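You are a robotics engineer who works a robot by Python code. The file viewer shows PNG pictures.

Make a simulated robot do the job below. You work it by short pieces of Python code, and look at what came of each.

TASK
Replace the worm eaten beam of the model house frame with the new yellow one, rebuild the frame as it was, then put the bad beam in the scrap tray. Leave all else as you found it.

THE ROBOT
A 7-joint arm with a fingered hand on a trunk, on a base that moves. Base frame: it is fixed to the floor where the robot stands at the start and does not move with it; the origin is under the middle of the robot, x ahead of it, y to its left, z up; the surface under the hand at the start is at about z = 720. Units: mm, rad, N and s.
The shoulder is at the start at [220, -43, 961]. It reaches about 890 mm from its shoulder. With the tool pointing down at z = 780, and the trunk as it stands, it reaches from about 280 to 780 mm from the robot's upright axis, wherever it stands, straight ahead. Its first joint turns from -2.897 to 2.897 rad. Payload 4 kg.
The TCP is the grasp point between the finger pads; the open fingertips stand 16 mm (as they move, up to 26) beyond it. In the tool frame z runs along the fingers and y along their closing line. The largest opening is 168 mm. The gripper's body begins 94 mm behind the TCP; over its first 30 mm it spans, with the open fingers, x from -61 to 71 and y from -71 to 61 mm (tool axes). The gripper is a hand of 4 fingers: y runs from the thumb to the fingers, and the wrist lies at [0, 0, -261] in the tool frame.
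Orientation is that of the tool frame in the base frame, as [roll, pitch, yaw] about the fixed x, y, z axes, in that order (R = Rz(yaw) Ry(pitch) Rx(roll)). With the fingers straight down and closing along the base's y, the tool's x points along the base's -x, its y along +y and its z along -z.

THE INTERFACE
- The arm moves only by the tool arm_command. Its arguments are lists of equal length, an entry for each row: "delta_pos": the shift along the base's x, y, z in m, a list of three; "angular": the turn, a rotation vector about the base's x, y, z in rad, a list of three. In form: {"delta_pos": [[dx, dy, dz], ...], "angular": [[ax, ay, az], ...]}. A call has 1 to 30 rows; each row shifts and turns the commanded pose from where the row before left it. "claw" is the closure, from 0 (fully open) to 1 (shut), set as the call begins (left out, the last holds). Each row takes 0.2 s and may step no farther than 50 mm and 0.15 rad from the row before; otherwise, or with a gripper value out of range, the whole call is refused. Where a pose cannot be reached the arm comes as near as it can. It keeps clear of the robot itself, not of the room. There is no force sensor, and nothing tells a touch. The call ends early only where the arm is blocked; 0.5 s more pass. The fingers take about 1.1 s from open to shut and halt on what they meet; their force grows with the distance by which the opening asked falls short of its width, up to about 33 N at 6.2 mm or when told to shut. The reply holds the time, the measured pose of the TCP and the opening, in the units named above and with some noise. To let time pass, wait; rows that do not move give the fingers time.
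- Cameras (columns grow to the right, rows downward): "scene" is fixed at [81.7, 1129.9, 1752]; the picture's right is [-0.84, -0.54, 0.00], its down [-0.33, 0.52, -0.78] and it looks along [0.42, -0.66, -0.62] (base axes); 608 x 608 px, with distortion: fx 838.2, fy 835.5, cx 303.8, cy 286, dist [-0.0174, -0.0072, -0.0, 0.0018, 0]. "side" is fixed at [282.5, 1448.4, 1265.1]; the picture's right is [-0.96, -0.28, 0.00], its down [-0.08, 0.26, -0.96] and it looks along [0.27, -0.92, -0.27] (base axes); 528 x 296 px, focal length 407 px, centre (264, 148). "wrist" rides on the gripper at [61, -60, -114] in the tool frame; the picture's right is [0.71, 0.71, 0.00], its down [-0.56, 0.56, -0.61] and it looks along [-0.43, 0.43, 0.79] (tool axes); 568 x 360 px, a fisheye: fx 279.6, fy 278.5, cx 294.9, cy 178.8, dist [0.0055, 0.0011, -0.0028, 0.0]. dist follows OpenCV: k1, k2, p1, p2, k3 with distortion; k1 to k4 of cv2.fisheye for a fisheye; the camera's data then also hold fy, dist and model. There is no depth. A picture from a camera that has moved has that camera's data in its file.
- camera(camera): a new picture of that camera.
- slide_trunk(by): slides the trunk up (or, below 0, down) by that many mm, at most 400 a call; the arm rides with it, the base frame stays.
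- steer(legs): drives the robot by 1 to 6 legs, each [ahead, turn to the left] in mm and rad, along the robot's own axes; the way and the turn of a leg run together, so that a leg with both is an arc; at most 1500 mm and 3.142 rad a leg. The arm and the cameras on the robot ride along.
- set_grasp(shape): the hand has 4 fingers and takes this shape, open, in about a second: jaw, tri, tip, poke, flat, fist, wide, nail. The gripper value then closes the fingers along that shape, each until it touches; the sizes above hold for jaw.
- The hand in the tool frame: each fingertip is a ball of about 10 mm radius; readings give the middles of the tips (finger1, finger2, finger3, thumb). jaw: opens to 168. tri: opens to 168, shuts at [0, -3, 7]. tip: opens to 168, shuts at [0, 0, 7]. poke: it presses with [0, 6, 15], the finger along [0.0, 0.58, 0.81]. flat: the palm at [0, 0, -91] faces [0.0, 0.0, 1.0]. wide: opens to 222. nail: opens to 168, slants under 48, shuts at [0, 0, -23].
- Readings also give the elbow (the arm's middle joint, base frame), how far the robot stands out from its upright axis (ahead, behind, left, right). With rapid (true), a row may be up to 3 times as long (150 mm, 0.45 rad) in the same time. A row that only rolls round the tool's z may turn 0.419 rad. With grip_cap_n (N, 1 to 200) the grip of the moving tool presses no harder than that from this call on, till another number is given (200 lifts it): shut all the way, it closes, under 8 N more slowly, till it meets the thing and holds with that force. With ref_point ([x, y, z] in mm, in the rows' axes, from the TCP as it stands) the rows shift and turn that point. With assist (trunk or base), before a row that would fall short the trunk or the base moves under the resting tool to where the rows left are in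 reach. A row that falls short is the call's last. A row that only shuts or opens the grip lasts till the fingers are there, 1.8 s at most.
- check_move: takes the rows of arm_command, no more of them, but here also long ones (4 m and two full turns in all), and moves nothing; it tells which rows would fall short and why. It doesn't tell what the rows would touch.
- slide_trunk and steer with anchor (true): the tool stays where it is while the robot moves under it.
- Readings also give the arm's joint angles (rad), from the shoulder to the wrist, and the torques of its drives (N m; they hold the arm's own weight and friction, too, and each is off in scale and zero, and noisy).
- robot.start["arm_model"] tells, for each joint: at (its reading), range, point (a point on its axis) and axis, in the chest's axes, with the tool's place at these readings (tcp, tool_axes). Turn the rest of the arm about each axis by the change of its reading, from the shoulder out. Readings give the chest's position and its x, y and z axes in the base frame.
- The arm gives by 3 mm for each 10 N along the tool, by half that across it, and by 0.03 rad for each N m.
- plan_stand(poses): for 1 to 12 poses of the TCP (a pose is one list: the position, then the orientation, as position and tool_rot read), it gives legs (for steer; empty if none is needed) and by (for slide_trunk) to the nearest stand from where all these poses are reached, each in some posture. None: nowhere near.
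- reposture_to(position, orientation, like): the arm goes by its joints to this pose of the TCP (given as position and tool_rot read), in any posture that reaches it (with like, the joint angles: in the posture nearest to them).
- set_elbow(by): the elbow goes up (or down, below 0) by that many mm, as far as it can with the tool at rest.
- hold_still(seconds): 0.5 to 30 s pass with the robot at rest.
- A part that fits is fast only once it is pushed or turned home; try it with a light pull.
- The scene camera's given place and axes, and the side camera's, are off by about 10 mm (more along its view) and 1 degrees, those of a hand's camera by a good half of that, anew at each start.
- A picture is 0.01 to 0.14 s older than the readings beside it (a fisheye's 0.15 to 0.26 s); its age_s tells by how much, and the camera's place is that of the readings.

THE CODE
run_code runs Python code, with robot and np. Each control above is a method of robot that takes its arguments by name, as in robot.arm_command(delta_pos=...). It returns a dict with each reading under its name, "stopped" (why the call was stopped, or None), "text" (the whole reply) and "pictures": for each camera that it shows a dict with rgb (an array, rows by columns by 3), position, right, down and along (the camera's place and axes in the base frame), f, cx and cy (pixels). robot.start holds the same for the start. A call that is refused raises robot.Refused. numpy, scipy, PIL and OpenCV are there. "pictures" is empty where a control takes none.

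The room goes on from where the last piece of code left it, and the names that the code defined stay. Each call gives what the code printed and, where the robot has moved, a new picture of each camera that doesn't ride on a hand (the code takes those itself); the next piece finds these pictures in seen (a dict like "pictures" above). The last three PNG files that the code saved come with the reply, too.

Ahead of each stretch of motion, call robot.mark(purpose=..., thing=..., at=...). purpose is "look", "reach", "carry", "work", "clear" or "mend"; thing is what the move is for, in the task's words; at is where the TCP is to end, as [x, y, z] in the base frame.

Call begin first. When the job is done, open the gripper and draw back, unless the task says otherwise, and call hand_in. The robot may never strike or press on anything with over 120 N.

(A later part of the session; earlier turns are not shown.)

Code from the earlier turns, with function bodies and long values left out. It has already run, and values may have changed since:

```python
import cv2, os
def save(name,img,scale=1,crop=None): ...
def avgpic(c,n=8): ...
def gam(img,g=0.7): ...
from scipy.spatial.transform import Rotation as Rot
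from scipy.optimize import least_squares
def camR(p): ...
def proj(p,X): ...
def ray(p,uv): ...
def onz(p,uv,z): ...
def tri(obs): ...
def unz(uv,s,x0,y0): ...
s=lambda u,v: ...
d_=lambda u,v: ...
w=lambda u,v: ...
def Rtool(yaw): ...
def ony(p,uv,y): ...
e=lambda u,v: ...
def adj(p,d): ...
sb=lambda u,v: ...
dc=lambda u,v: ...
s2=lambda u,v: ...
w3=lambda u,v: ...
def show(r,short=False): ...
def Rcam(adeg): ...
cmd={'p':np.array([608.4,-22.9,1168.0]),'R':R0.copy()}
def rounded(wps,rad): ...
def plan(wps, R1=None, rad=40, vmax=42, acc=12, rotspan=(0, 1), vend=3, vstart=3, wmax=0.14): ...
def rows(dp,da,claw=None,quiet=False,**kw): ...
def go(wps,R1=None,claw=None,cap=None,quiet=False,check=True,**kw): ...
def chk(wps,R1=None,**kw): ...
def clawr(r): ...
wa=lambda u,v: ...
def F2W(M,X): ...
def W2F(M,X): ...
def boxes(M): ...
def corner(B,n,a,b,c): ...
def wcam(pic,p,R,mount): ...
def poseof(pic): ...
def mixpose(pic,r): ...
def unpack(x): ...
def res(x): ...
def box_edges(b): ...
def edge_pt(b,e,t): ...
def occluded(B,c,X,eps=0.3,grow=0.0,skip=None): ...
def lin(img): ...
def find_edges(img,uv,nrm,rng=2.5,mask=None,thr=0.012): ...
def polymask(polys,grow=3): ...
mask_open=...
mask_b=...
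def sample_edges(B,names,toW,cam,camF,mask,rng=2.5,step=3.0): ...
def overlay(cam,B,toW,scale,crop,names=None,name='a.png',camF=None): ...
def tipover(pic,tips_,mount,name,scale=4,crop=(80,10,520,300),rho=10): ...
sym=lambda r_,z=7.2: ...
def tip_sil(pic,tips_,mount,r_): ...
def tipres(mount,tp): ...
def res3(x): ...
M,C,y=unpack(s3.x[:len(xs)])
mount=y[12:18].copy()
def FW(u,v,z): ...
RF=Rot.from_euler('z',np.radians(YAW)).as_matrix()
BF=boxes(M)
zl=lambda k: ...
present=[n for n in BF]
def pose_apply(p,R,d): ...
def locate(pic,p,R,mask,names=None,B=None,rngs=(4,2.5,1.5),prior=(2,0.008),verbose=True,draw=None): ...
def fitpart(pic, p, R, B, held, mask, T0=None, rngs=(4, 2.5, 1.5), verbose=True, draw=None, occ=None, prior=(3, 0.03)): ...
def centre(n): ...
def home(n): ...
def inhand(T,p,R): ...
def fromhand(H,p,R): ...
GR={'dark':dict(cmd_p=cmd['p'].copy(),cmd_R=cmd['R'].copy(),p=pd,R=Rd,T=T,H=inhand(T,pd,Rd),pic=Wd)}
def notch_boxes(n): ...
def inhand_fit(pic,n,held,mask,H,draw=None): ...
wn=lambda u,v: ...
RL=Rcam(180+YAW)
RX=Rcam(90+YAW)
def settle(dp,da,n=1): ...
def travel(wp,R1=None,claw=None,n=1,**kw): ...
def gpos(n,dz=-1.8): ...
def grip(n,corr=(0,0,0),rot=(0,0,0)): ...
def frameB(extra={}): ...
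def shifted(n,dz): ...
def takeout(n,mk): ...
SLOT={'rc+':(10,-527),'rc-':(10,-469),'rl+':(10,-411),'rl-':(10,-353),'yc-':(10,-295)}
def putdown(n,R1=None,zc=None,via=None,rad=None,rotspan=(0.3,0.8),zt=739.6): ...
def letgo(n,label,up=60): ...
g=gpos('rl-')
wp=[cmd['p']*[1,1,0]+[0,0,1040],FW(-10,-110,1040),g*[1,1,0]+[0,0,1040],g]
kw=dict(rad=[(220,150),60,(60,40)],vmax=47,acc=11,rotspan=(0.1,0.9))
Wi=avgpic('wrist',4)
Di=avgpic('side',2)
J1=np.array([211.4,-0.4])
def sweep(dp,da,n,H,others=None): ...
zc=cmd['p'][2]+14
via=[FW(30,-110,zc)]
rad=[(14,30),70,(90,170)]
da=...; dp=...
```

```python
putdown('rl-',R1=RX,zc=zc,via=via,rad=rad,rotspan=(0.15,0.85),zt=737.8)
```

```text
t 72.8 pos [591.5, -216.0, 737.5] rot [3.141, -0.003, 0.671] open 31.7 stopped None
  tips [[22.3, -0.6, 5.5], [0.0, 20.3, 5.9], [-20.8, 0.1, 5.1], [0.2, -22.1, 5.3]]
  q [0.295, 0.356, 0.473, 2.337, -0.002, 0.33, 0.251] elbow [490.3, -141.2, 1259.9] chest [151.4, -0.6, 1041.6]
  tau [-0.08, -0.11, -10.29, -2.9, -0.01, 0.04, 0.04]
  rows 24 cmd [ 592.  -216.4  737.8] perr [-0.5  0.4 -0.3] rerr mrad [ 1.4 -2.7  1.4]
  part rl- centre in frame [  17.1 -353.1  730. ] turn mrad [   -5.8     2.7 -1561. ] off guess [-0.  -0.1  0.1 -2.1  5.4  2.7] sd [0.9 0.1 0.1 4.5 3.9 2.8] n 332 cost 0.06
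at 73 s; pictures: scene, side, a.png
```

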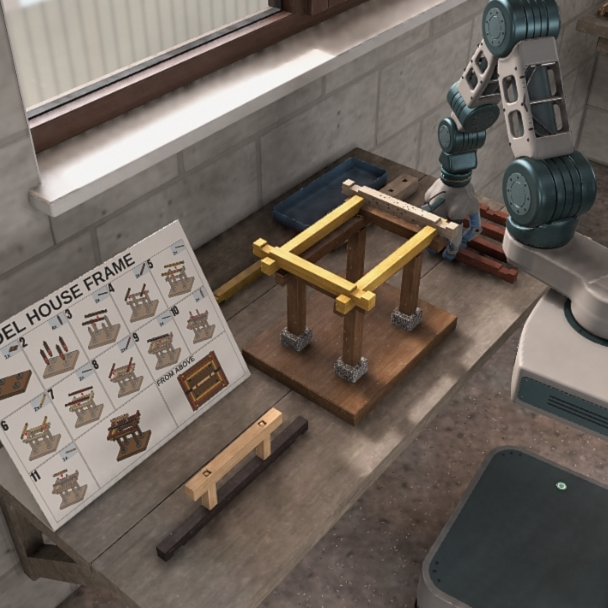

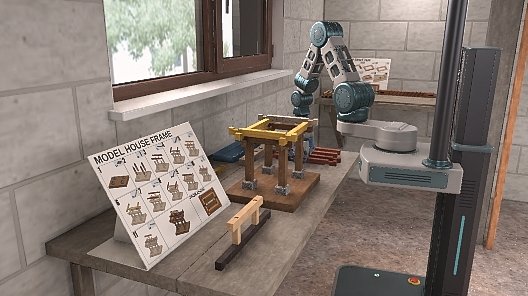

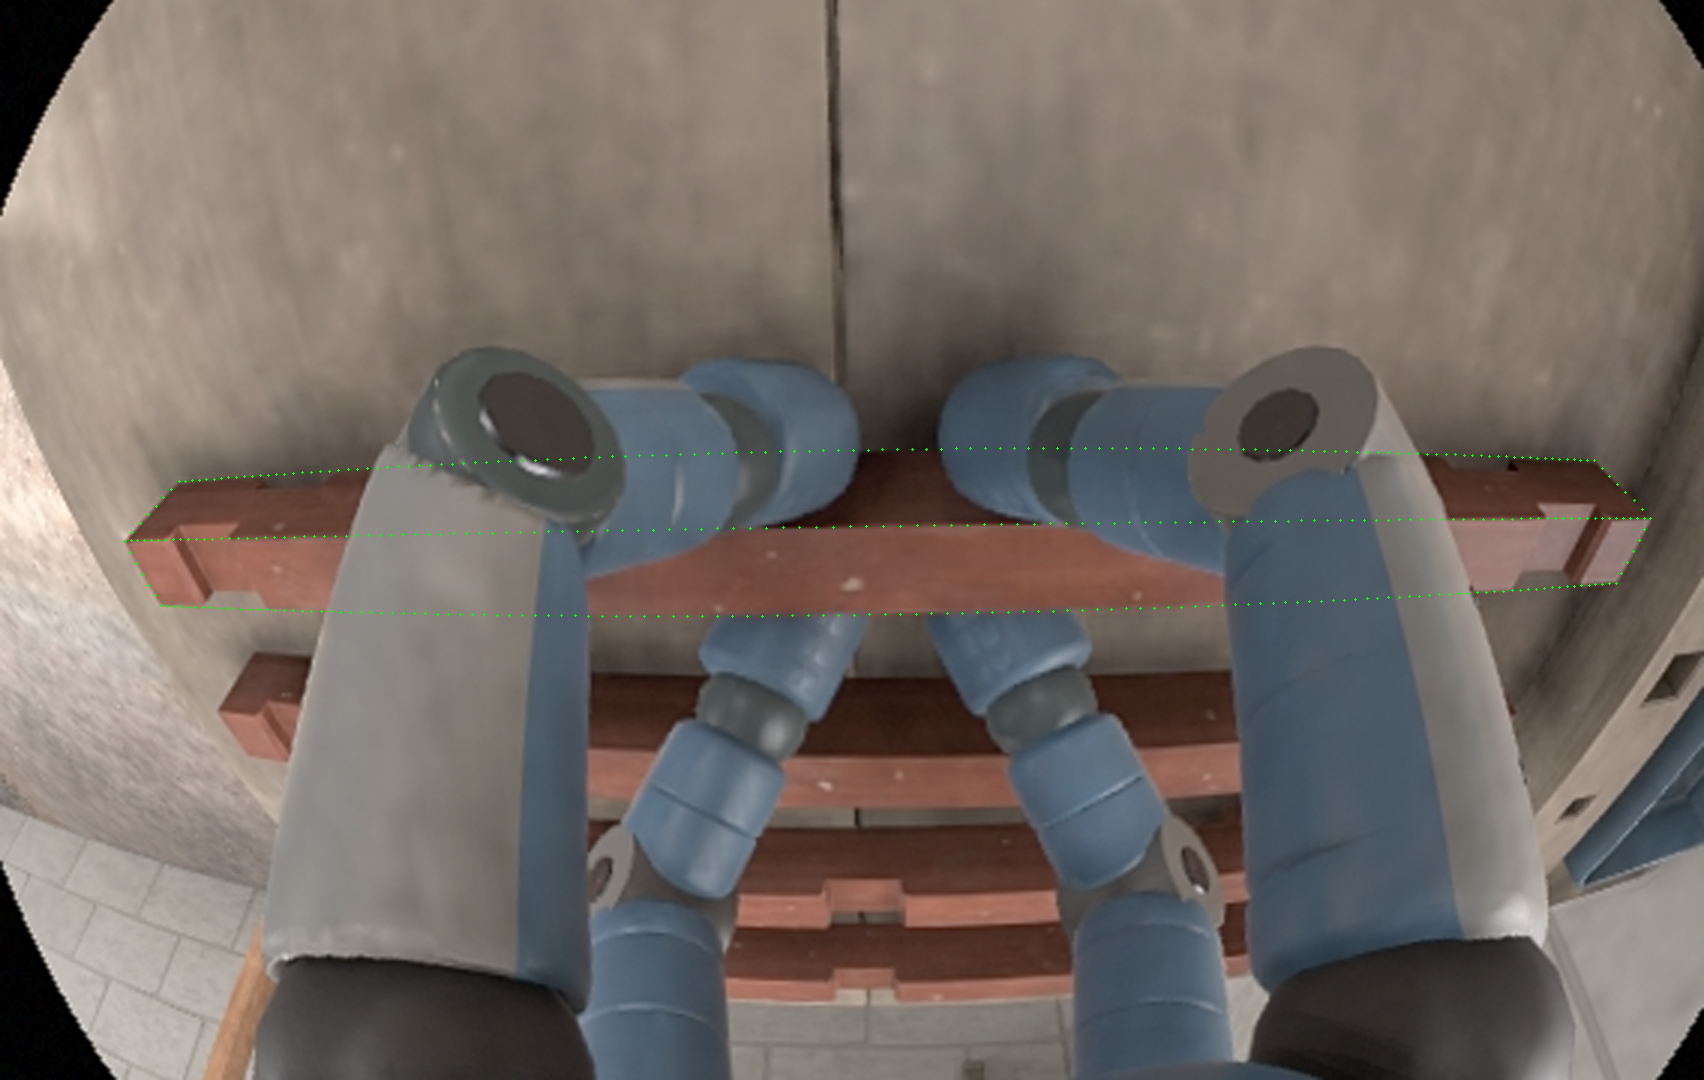

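```python
letgo('rl-','long red beam on the near side')
g=gpos('yc-')
robot.mark(purpose='reach',thing='worm eaten beam',at=g.tolist())
r=travel([cmd['p']*[1,1,0]+[0,0,1015],g*[1,1,0]+[0,0,1015],g],RX,rad=[(190,120),(70,38)],vmax=47,acc=11)
Wi=avgpic('wrist',4)
p_,R_,d=locate(Wi,cmd['p'],cmd['R'],mask_b,draw='a.png')
```

```text
t 74.2 pos [591.5, -216.1, 738.0] rot [3.14, -0.003, 0.671] open 63.4 stopped None
  rows 1 cmd [ 592.  -216.4  737.8] perr [-0.5  0.3  0.2] rerr mrad [ 0.6 -3.3  1.4]
  part rl- centre in frame [  18.1 -353.1  729. ] turn mrad [   -9.4    -6.  -1564.4] off guess [ 1.1  0.  -1.  -7.9 -3.3 -3.4] sd [1.2 0.1 0.1 3.8 5.  3.6] n 349 cost 0.06
t 77.7 pos [600.3, 16.4, 960.7] rot [3.141, -0.003, 0.669] open 63.1 stopped None
  tips [[41.9, 0.1, 7.1], [0.0, 41.7, 6.8], [-40.4, -0.4, 7.0], [0.6, -40.4, 7.4]]
  q [-0.225, 0.316, -0.326, 2.299, -0.003, 1.169, 0.813] elbow [324.3, 41.4, 1301.2] chest [151.4, -0.4, 1041.6]
  tau [-0.35, -0.02, -3.59, -6.17, -0.11, -0.05, 0.06]
  rows 16 cmd [601.   17.1 962.5] perr [-0.7 -0.7 -1.8] rerr mrad [ 1.4 -2.7 -0.6]
hand in frame [  -0.9 -120.1  960.7] off cmd: mm [-0.9 -0.1 -1.8] mrad [ 6.9 -8.1  3.3] sd [0.1 0.1 0.2 2.4 2.2 1.7] n 459 cost 0.13
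at 78 s; pictures: scene, side, c.png, a.png
```

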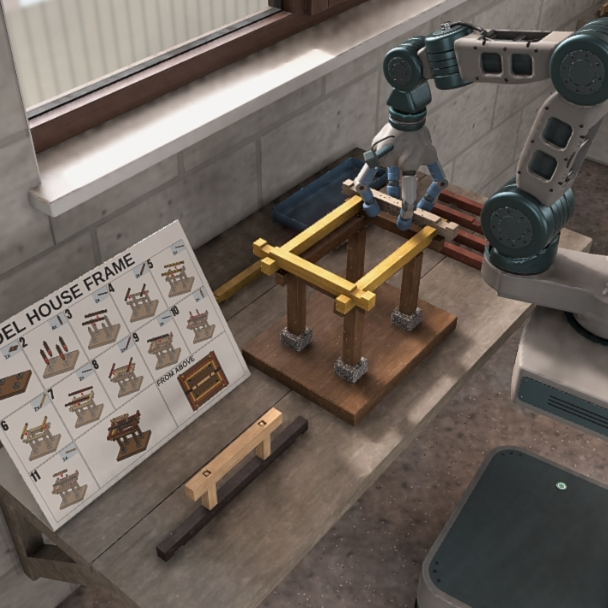

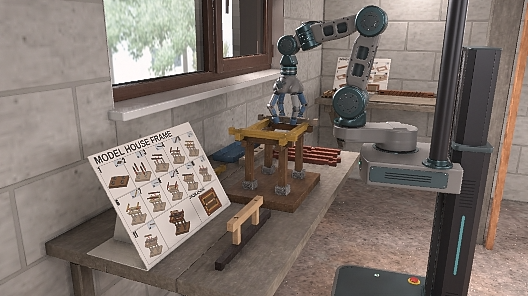

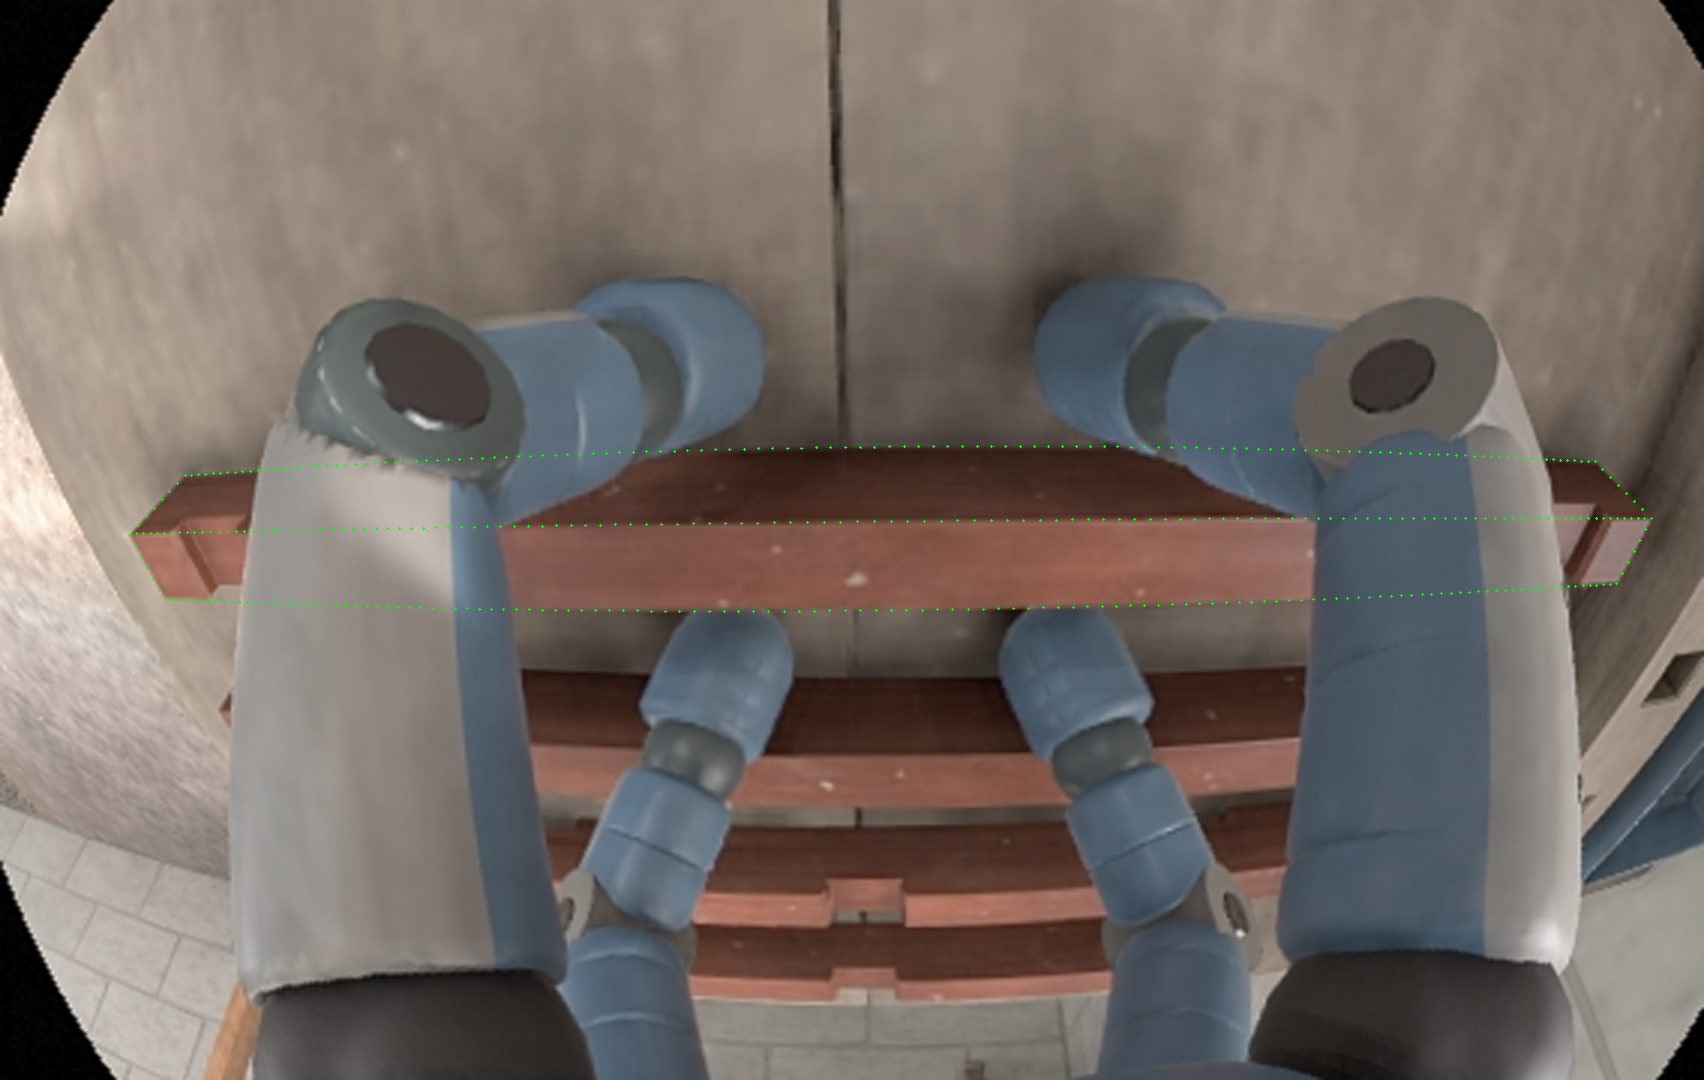

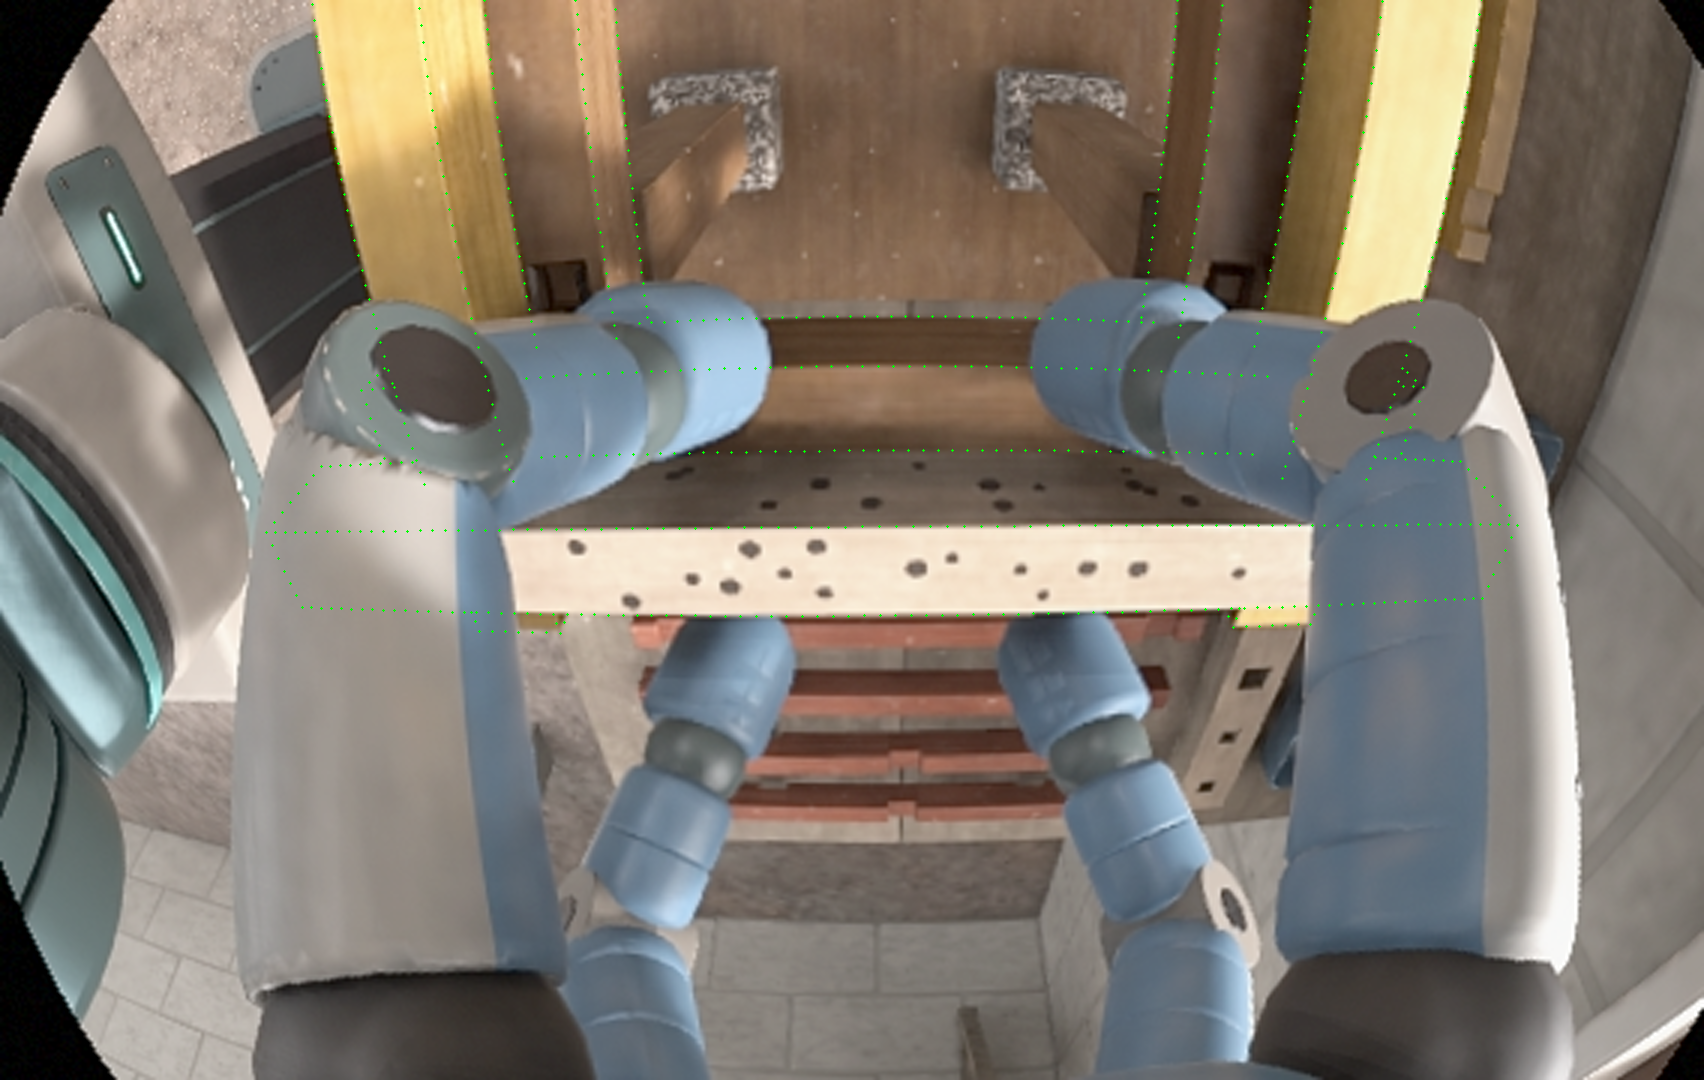

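```python
SLOT['yc-']=(55,-295)
grip('yc-')
takeout('yc-',dict(purpose='carry',thing='worm eaten beam',at=FW(*SLOT['yc-'],737).tolist()))
zc=cmd['p'][2]+10
dp,da=plan([cmd['p']*[1,1,0]+[0,0,zc],FW(*SLOT['yc-'],zc),FW(*SLOT['yc-'],742)],None,rad=[(10,30),(90,120)],vmax=47,acc=11,vend=4)
print(len(dp)); o=sweep(dp,da,'yc-',GR['yc-']['H'])
```

```text
t 79.4 pos [600.3, 16.6, 960.6] rot [3.141, -0.003, 0.669] open 30.2 stopped None
  tips [[24.8, -0.3, 6.3], [0.6, 24.9, 7.3], [-24.8, 0.2, 6.9], [0.3, -24.4, 7.2]]
  q [-0.225, 0.316, -0.326, 2.299, -0.003, 1.169, 0.813] elbow [324.3, 41.4, 1301.2] chest [151.4, -0.4, 1041.6]
  tau [-0.05, -0.18, -3.9, -6.31, 0.03, 0.01, -0.01]
  rows 1 cmd [601.   17.1 962.5] perr [-0.7 -0.5 -1.9] rerr mrad [ 1.4 -2.7 -0.6]
hand in frame [  -1.  -119.5  961.1] off cmd: mm [-1.   0.5 -1.4] mrad [-0.9 -1.7 -6.4] sd [0.1 0.1 0.1 1.7 1.3 0.7] n 431 cost 0.17
  part yc- centre in frame [  -1.1 -120.   953.2] turn mrad [-0.1 -9.6  7.4] off guess [-1.1  0.  -0.1 -0.1 -9.6  7.4] sd [1.1 0.1 0.1 4.6 9.3 6.9] n 115 cost 0.05
t 81.1 pos [600.5, 17.8, 983.1] rot [3.141, -0.003, 0.671] open 29.0 stopped None
  tips [[21.1, 0.2, 5.1], [0.4, 19.0, 4.0], [-18.6, -0.1, 5.1], [-0.2, -21.2, 5.1]]
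  q [-0.225, 0.316, -0.344, 2.232, -0.005, 1.253, 0.815] elbow [317.1, 41.3, 1298.8] chest [151.4, -0.4, 1041.6]
  tau [-0.13, -0.18, -3.65, -6.55, 0.01, 0.0, 0.01]
  rows 6 cmd [601.   17.1 984.5] perr [-0.5  0.7 -1.4] rerr mrad [ 1.4 -2.7  1.4]
hand in frame [   0.1 -119.5  983.7] off cmd: mm [ 0.1  0.5 -0.8] mrad [ 1.5 -7.3 -0.8] sd [0.2 0.2 0.2 3.3 3.3 1.4] n 414 cost 0.14
  part yc- centre in frame [   0.8 -120.7  977.6] turn mrad [-9.7 -3.6  8.4] off guess [  0.8  -0.7   1.7 -12.1  11.6  -4.7] sd [0.9 0.1 0.1 4.7 7.4 5.5] n 173 cost 0.11
13
min to J1 (high part) 276.0 all 276.0 beam-frame 18.0 25.0 camera-frame 45.0
at 81 s; pictures: scene, side, a.png, b.png
```

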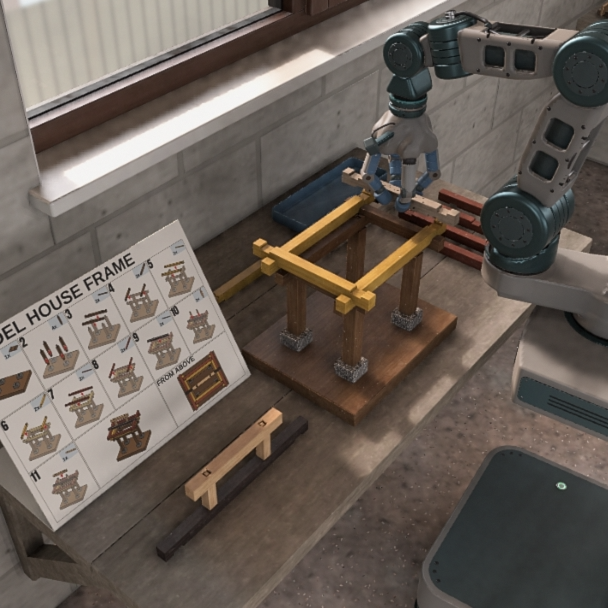

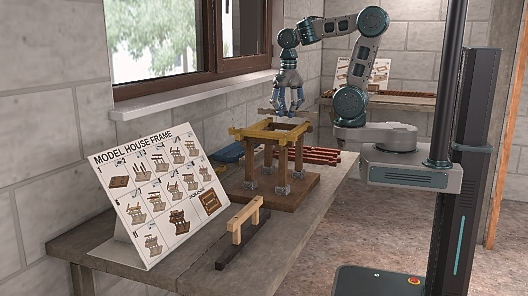

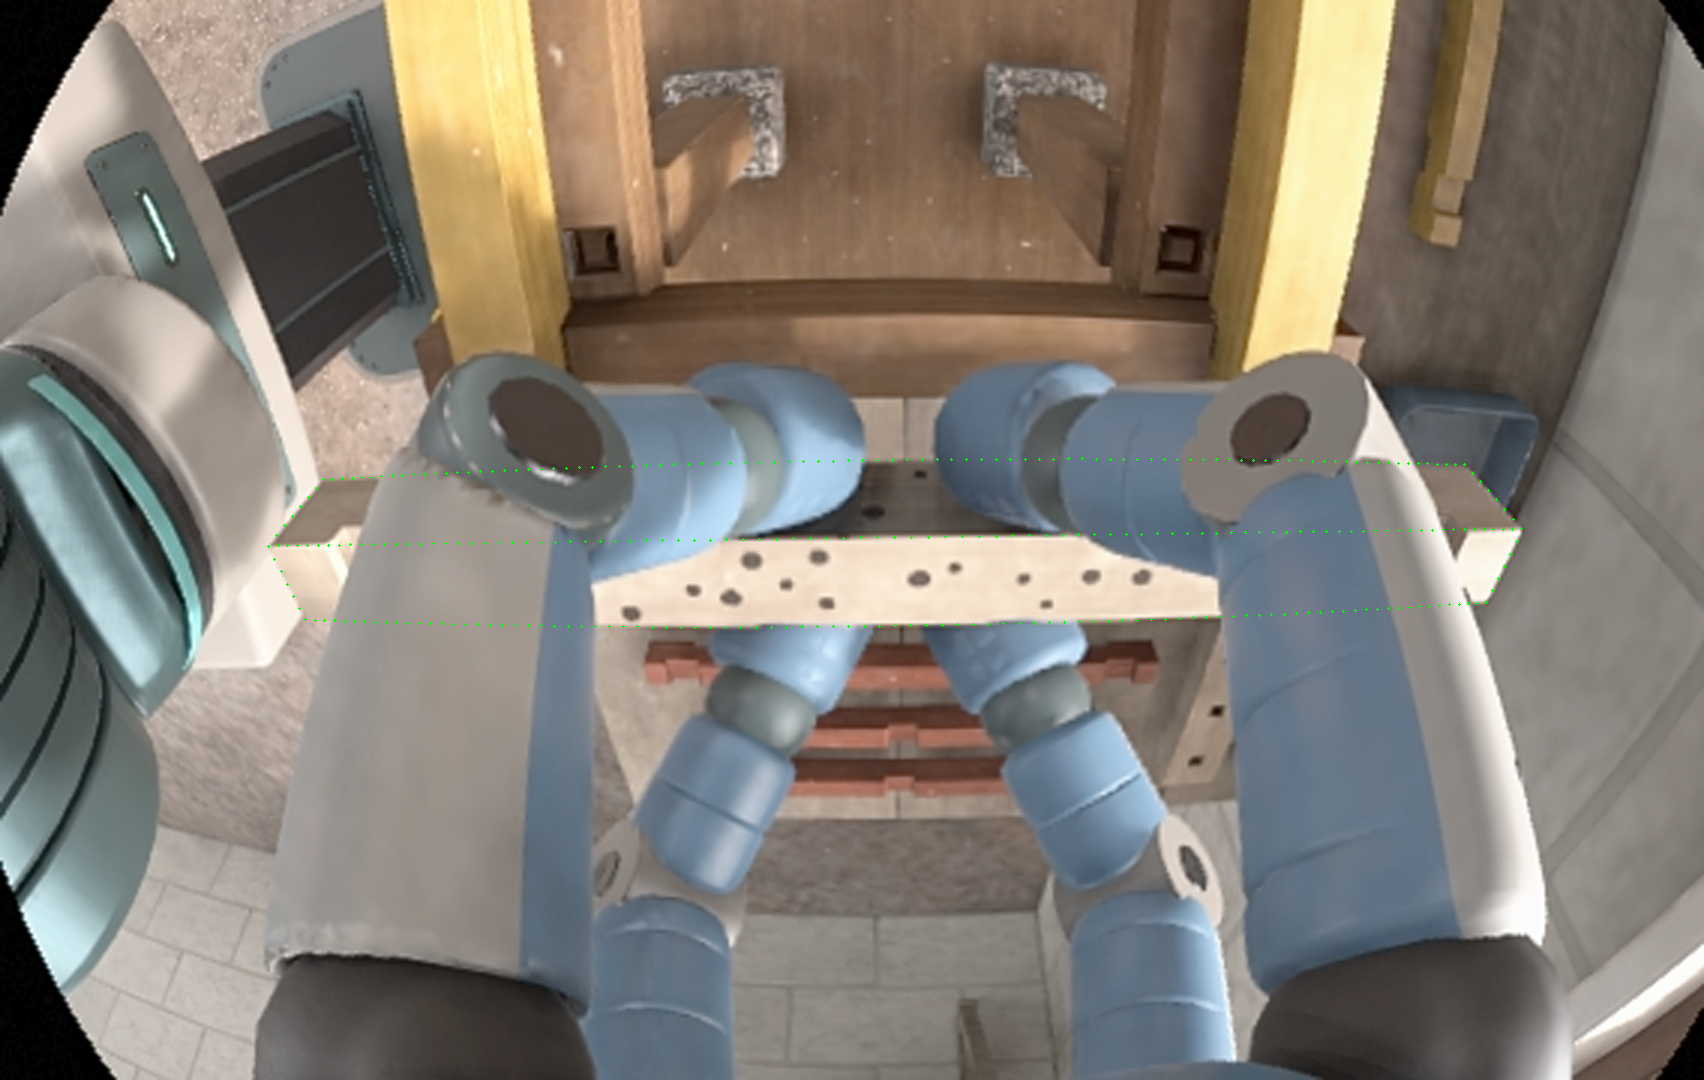

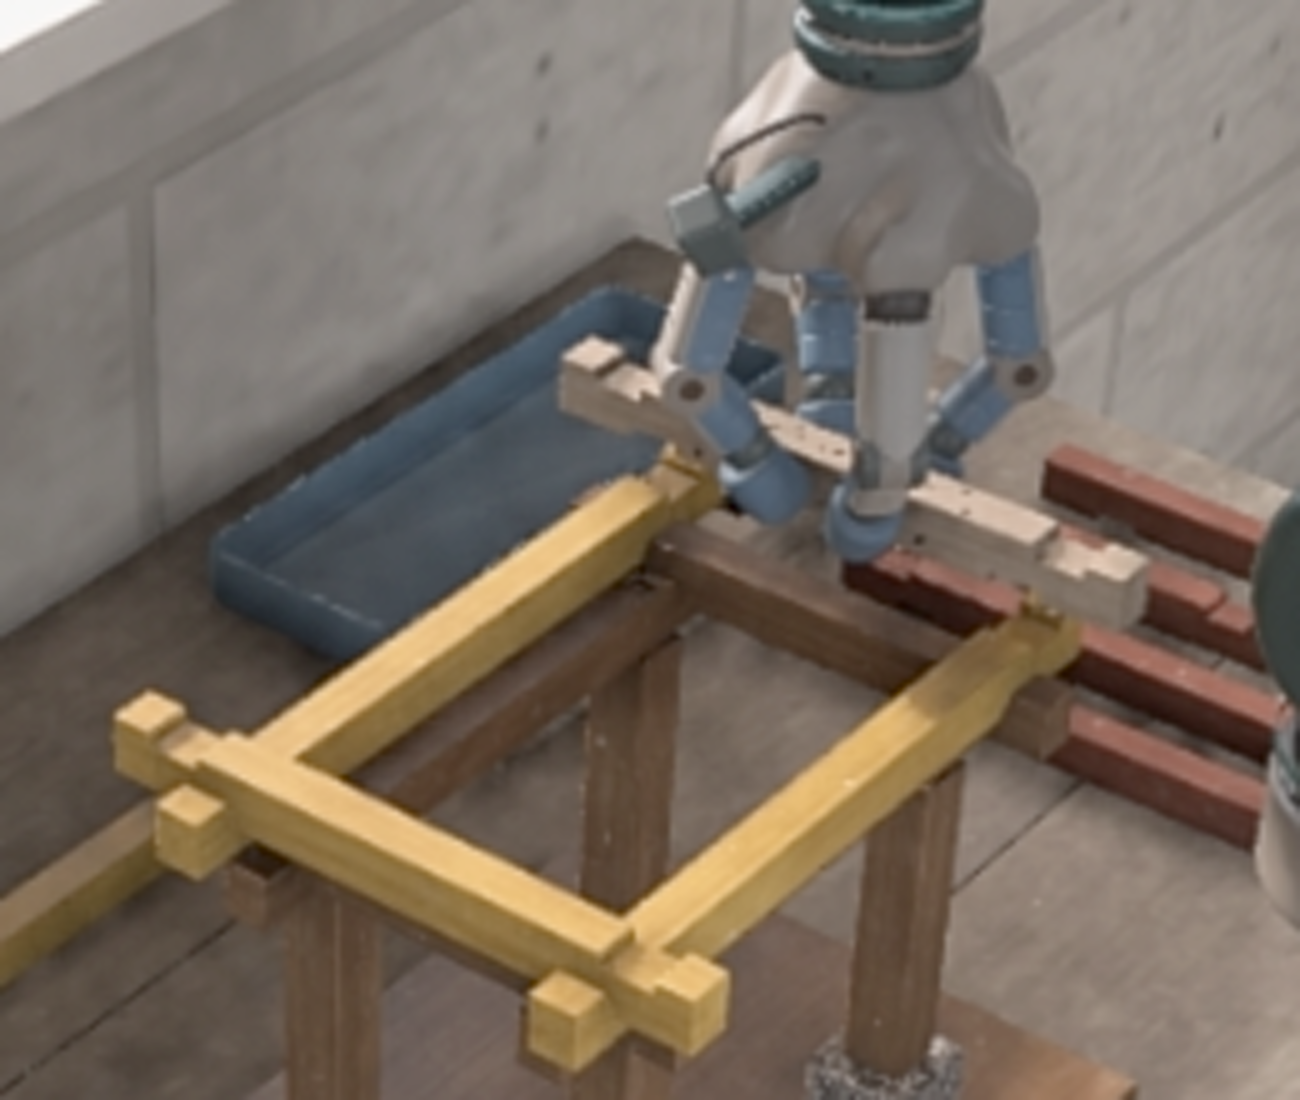

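```python
putdown('yc-',zc=zc,rad=[(10,30),(90,120)],zt=736.2)
```

```text
t 84.8 pos [635.5, -164.2, 736.6] rot [3.14, -0.001, 0.669] open 29.0 stopped None
  tips [[21.1, 0.2, 5.1], [0.4, 19.0, 4.0], [-18.6, -0.1, 5.1], [-0.2, -21.2, 5.1]]
  q [0.152, 0.339, 0.511, 2.267, 0.0, 0.363, 0.412] elbow [516.3, -103.4, 1252.2] chest [151.1, -0.4, 1041.7]
  tau [-0.02, -0.1, -9.3, -2.79, -0.06, -0.01, 0.01]
  rows 16 cmd [ 635.4 -163.1  736.2] perr [ 0.1 -1.1  0.4] rerr mrad [-0.6 -1.8 -0.6]
  part yc- centre in frame [  56.2 -296.6  730. ] turn mrad [ 7.8 -2.8  2.6] off guess [ 0.5 -0.5  0.  19.  -6.4 -6.6] sd [0.9 0.1 0.1 5.2 7.5 5.8] n 170 cost 0.11
at 85 s; pictures: scene, side, a.png
```

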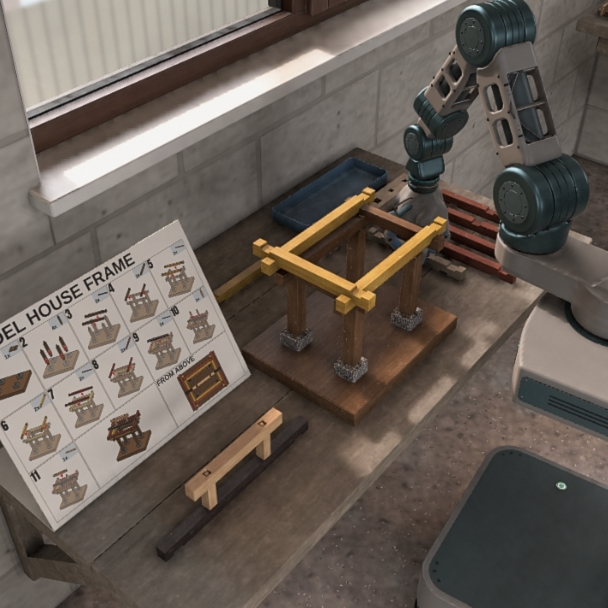

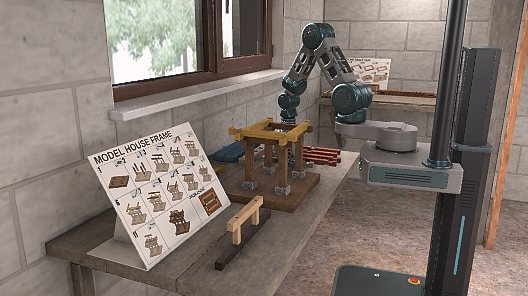

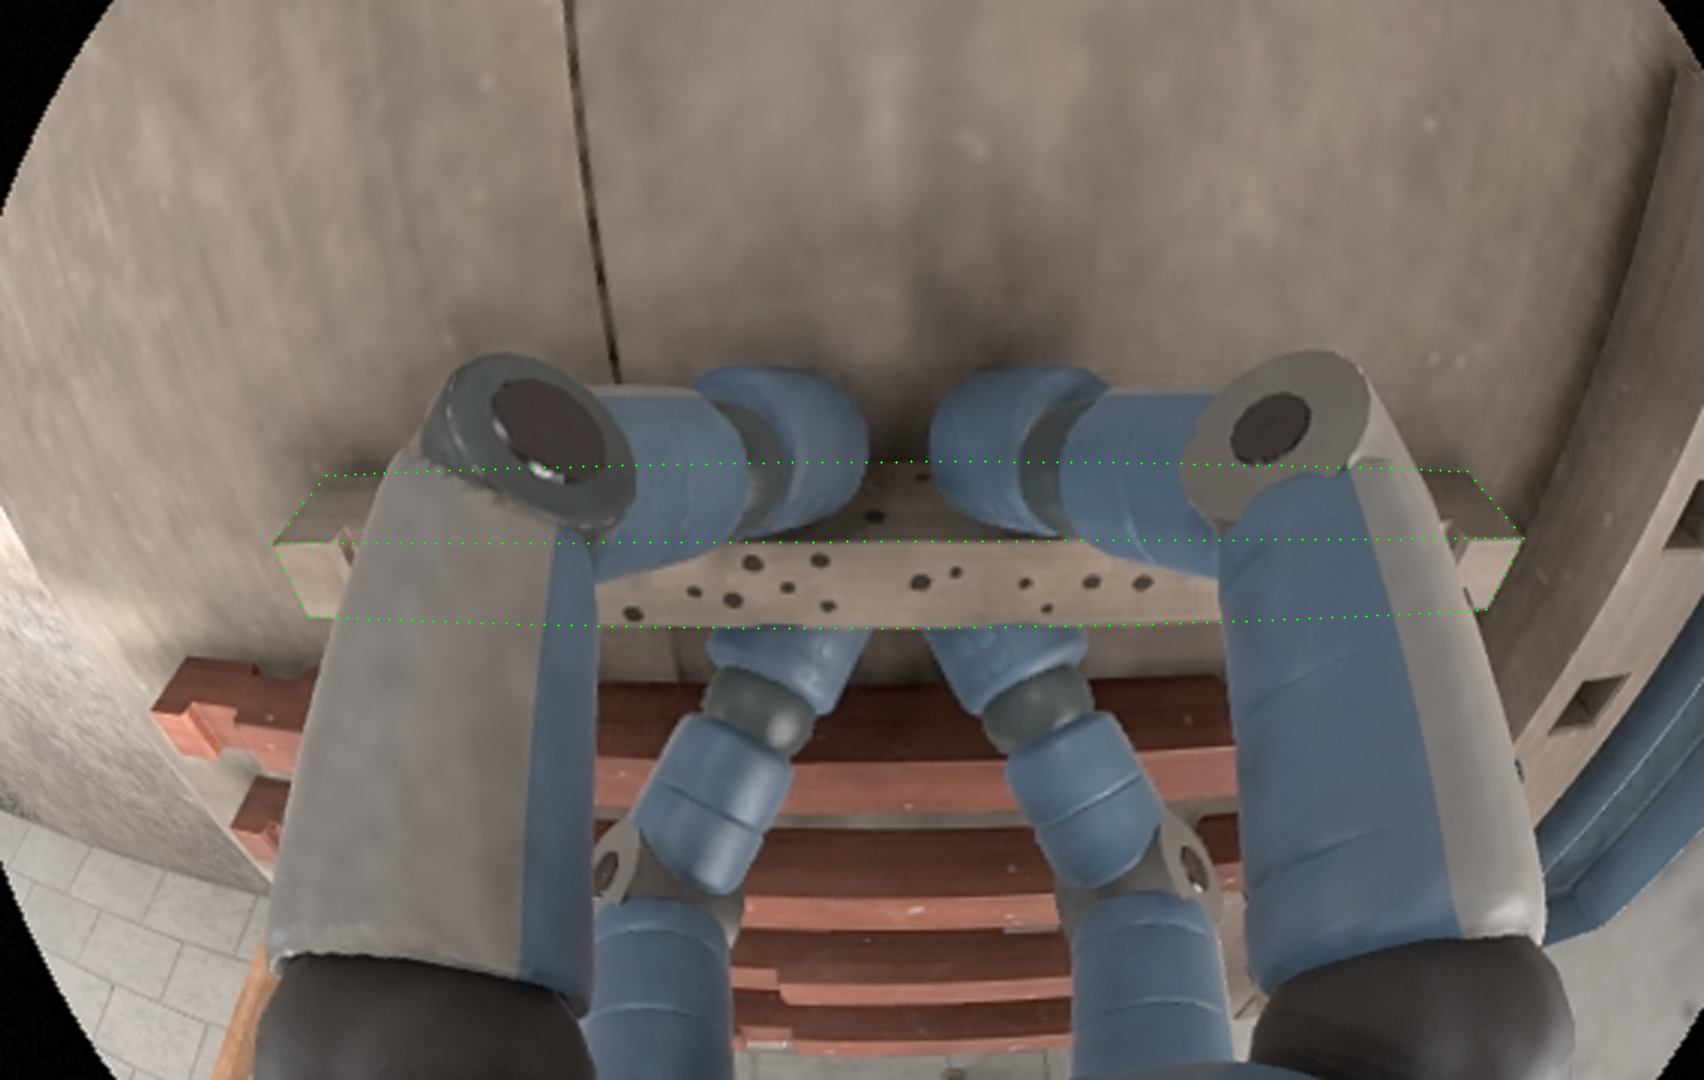

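```python
letgo('yc-','worm eaten beam')
NOTCH={'dark':([-135,135],[]),'rc':([-90,90],[0]),'rl':([-120,120],[-135,135]),'yc':([-75,75],[-90,90]),'yl':([-105,105],[-120,120]),'ridge':([],[])}
def drop_notch(E,B):
    out=[]
    for n,e,t,uv,nr,wt in E:
        key=n.rstrip('+-'); b=B[n]; ax=0 if b[1]-b[0]>b[3]-b[2] else 1
        keep=np.ones(len(t),bool)
        if key in NOTCH and e[0]==ax:
            s_=b[2*ax]+(b[2*ax+1]-b[2*ax])*t
            for c_ in NOTCH[key][e[4]]: keep&=np.abs(s_-c_)>13
        if keep.any(): out.append((n,e,t[keep],uv[keep],nr[keep],wt[keep]))
    return out
def fitmulti(views,B,held,T0,rngs=(5,3,2,1.5),prior=(3,3,3,.03,.03,.03),verbose=True,endw=2.0):
    # views: (camera, mask, weight)
    t,Q,c=T0; Bh={n:B[n] for n in held}; d=np.zeros(6); prior=np.array(prior,float)
    def mk(d):
        Q2=Rot.from_rotvec(RF@d[3:]).as_matrix()@Q; t2=t+RF@d[:3]
        return t2,Q2,(lambda X:t2+(np.atleast_2d(X)-c)@Q2.T)
    for rng in rngs:
        t2,Q2,toW=mk(d); D=[]
        for cam,mask,w_ in views:
            k=1 if cam.get('model')=='fisheye' and np.linalg.norm(cam['position']-t2)<260 else 0.6
            E=drop_notch(sample_edges(Bh,held,toW,cam,c+Q2.T@(cam['position']-t2),mask,max(1.3,rng*k),step=1.5),Bh)
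            if not E: continue
            X=np.vstack([edge_pt(Bh[n],e,tt) for n,e,tt,uv,nr,wt in E]); uv=np.vstack([q[3] for q in E]); nr=np.vstack([q[4] for q in E])
            wt=np.concatenate([q[5]/max(1,len(q[5])/6)**0.45 for q in E])*w_
            D.append((cam,X,uv,nr,wt))
        f=lambda d:np.concatenate([((proj(cam,mk(d)[2](X))-uv)*nr).sum(1)*wt/(0.2*rng) for cam,X,uv,nr,wt in D]+[d/prior])
        so=least_squares(f,d,loss='cauchy',x_scale=[1,1,1,.005,.005,.005]); d=so.x
    t2,Q2,toW=mk(d); sd=np.sqrt(np.diag(np.linalg.inv(so.jac.T@so.jac)))
    if verbose: print('  part',held[0],'centre',W2F(M,t2)[0],'turn mrad',Rot.from_matrix(RF.T@Q2).as_rotvec()*1000,'sd',sd*[1,1,1,1e3,1e3,1e3],'n',[len(q[1]) for q in D],'cost',round(so.cost/len(so.fun),2))
    return t2,Q2,c
def drawpart(cam,B,held,T,scale,crop,name):
    t,Q,c=T; overlay(cam,{n:B[n] for n in held},lambda X:t+(np.atleast_2d(X)-c)@Q.T,scale,crop,held,name,c+Q.T@(cam['position']-t))
Rz90=Rot.from_euler('z',np.pi/2).as_matrix()
Tn0=(FW(270,-10,730),RF@Rz90,centre('yc-'))
G=GR['yc-']; cam1=wcam(G['hov_pic'],G['hov_p'],G['hov_R'],mount)
G=GR['rc+']; cam2=wcam(G['hov_pic'],G['hov_p'],G['hov_R'],mount)
mA=mask_open.copy(); cv2.fillPoly(mA.view(np.uint8),[np.array([(222,142),(260,105),(285,120),(240,162)])],1)
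mS=np.ones((608,608),bool); cv2.fillPoly(mS.view(np.uint8),[np.array([(219,285),(250,262),(258,280),(224,306)])],0)
m1=np.ones((360,568),bool); m1[0:90,466:520]=False
Tn=fitmulti([(C['Wa'],mA,1),(C['S'],mS,1),(cam1,m1,1)],BF,['yc-'],Tn0,prior=(3,3,2,.003,.003,.03))
drawpart(C['Wa'],BF,['yc-'],Tn,10,(195,110,300,205),'a.png'); drawpart(cam1,BF,['yc-'],Tn,10,(450,0,530,100),'b.png')
```

```text
t 86.3 pos [635.1, -164.0, 737.4] rot [3.14, -0.004, 0.671] open 76.7 stopped None
  rows 1 cmd [ 635.4 -163.1  736.2] perr [-0.3 -0.9  1.2] rerr mrad [ 1.2 -4.1  1.4]
  part yc- centre in frame [  56.2 -297.3  726.8] turn mrad [-13.    5.6   2.2] off guess [ -0.   -0.6  -3.2 -20.8   8.3  -0.4] sd [ 3.   0.3  0.4  4.6 11.1  9.1] n 243 cost 0.03
  part yc- centre [271.4  -8.  730.9] turn mrad [  -0.8    0.  1580.9] sd [0.8 0.3 1.  3.1 3.1 3.2] n [91, 78, 118] cost 0.09
at 86 s; pictures: scene, side, c.png, a.png, b.png
```

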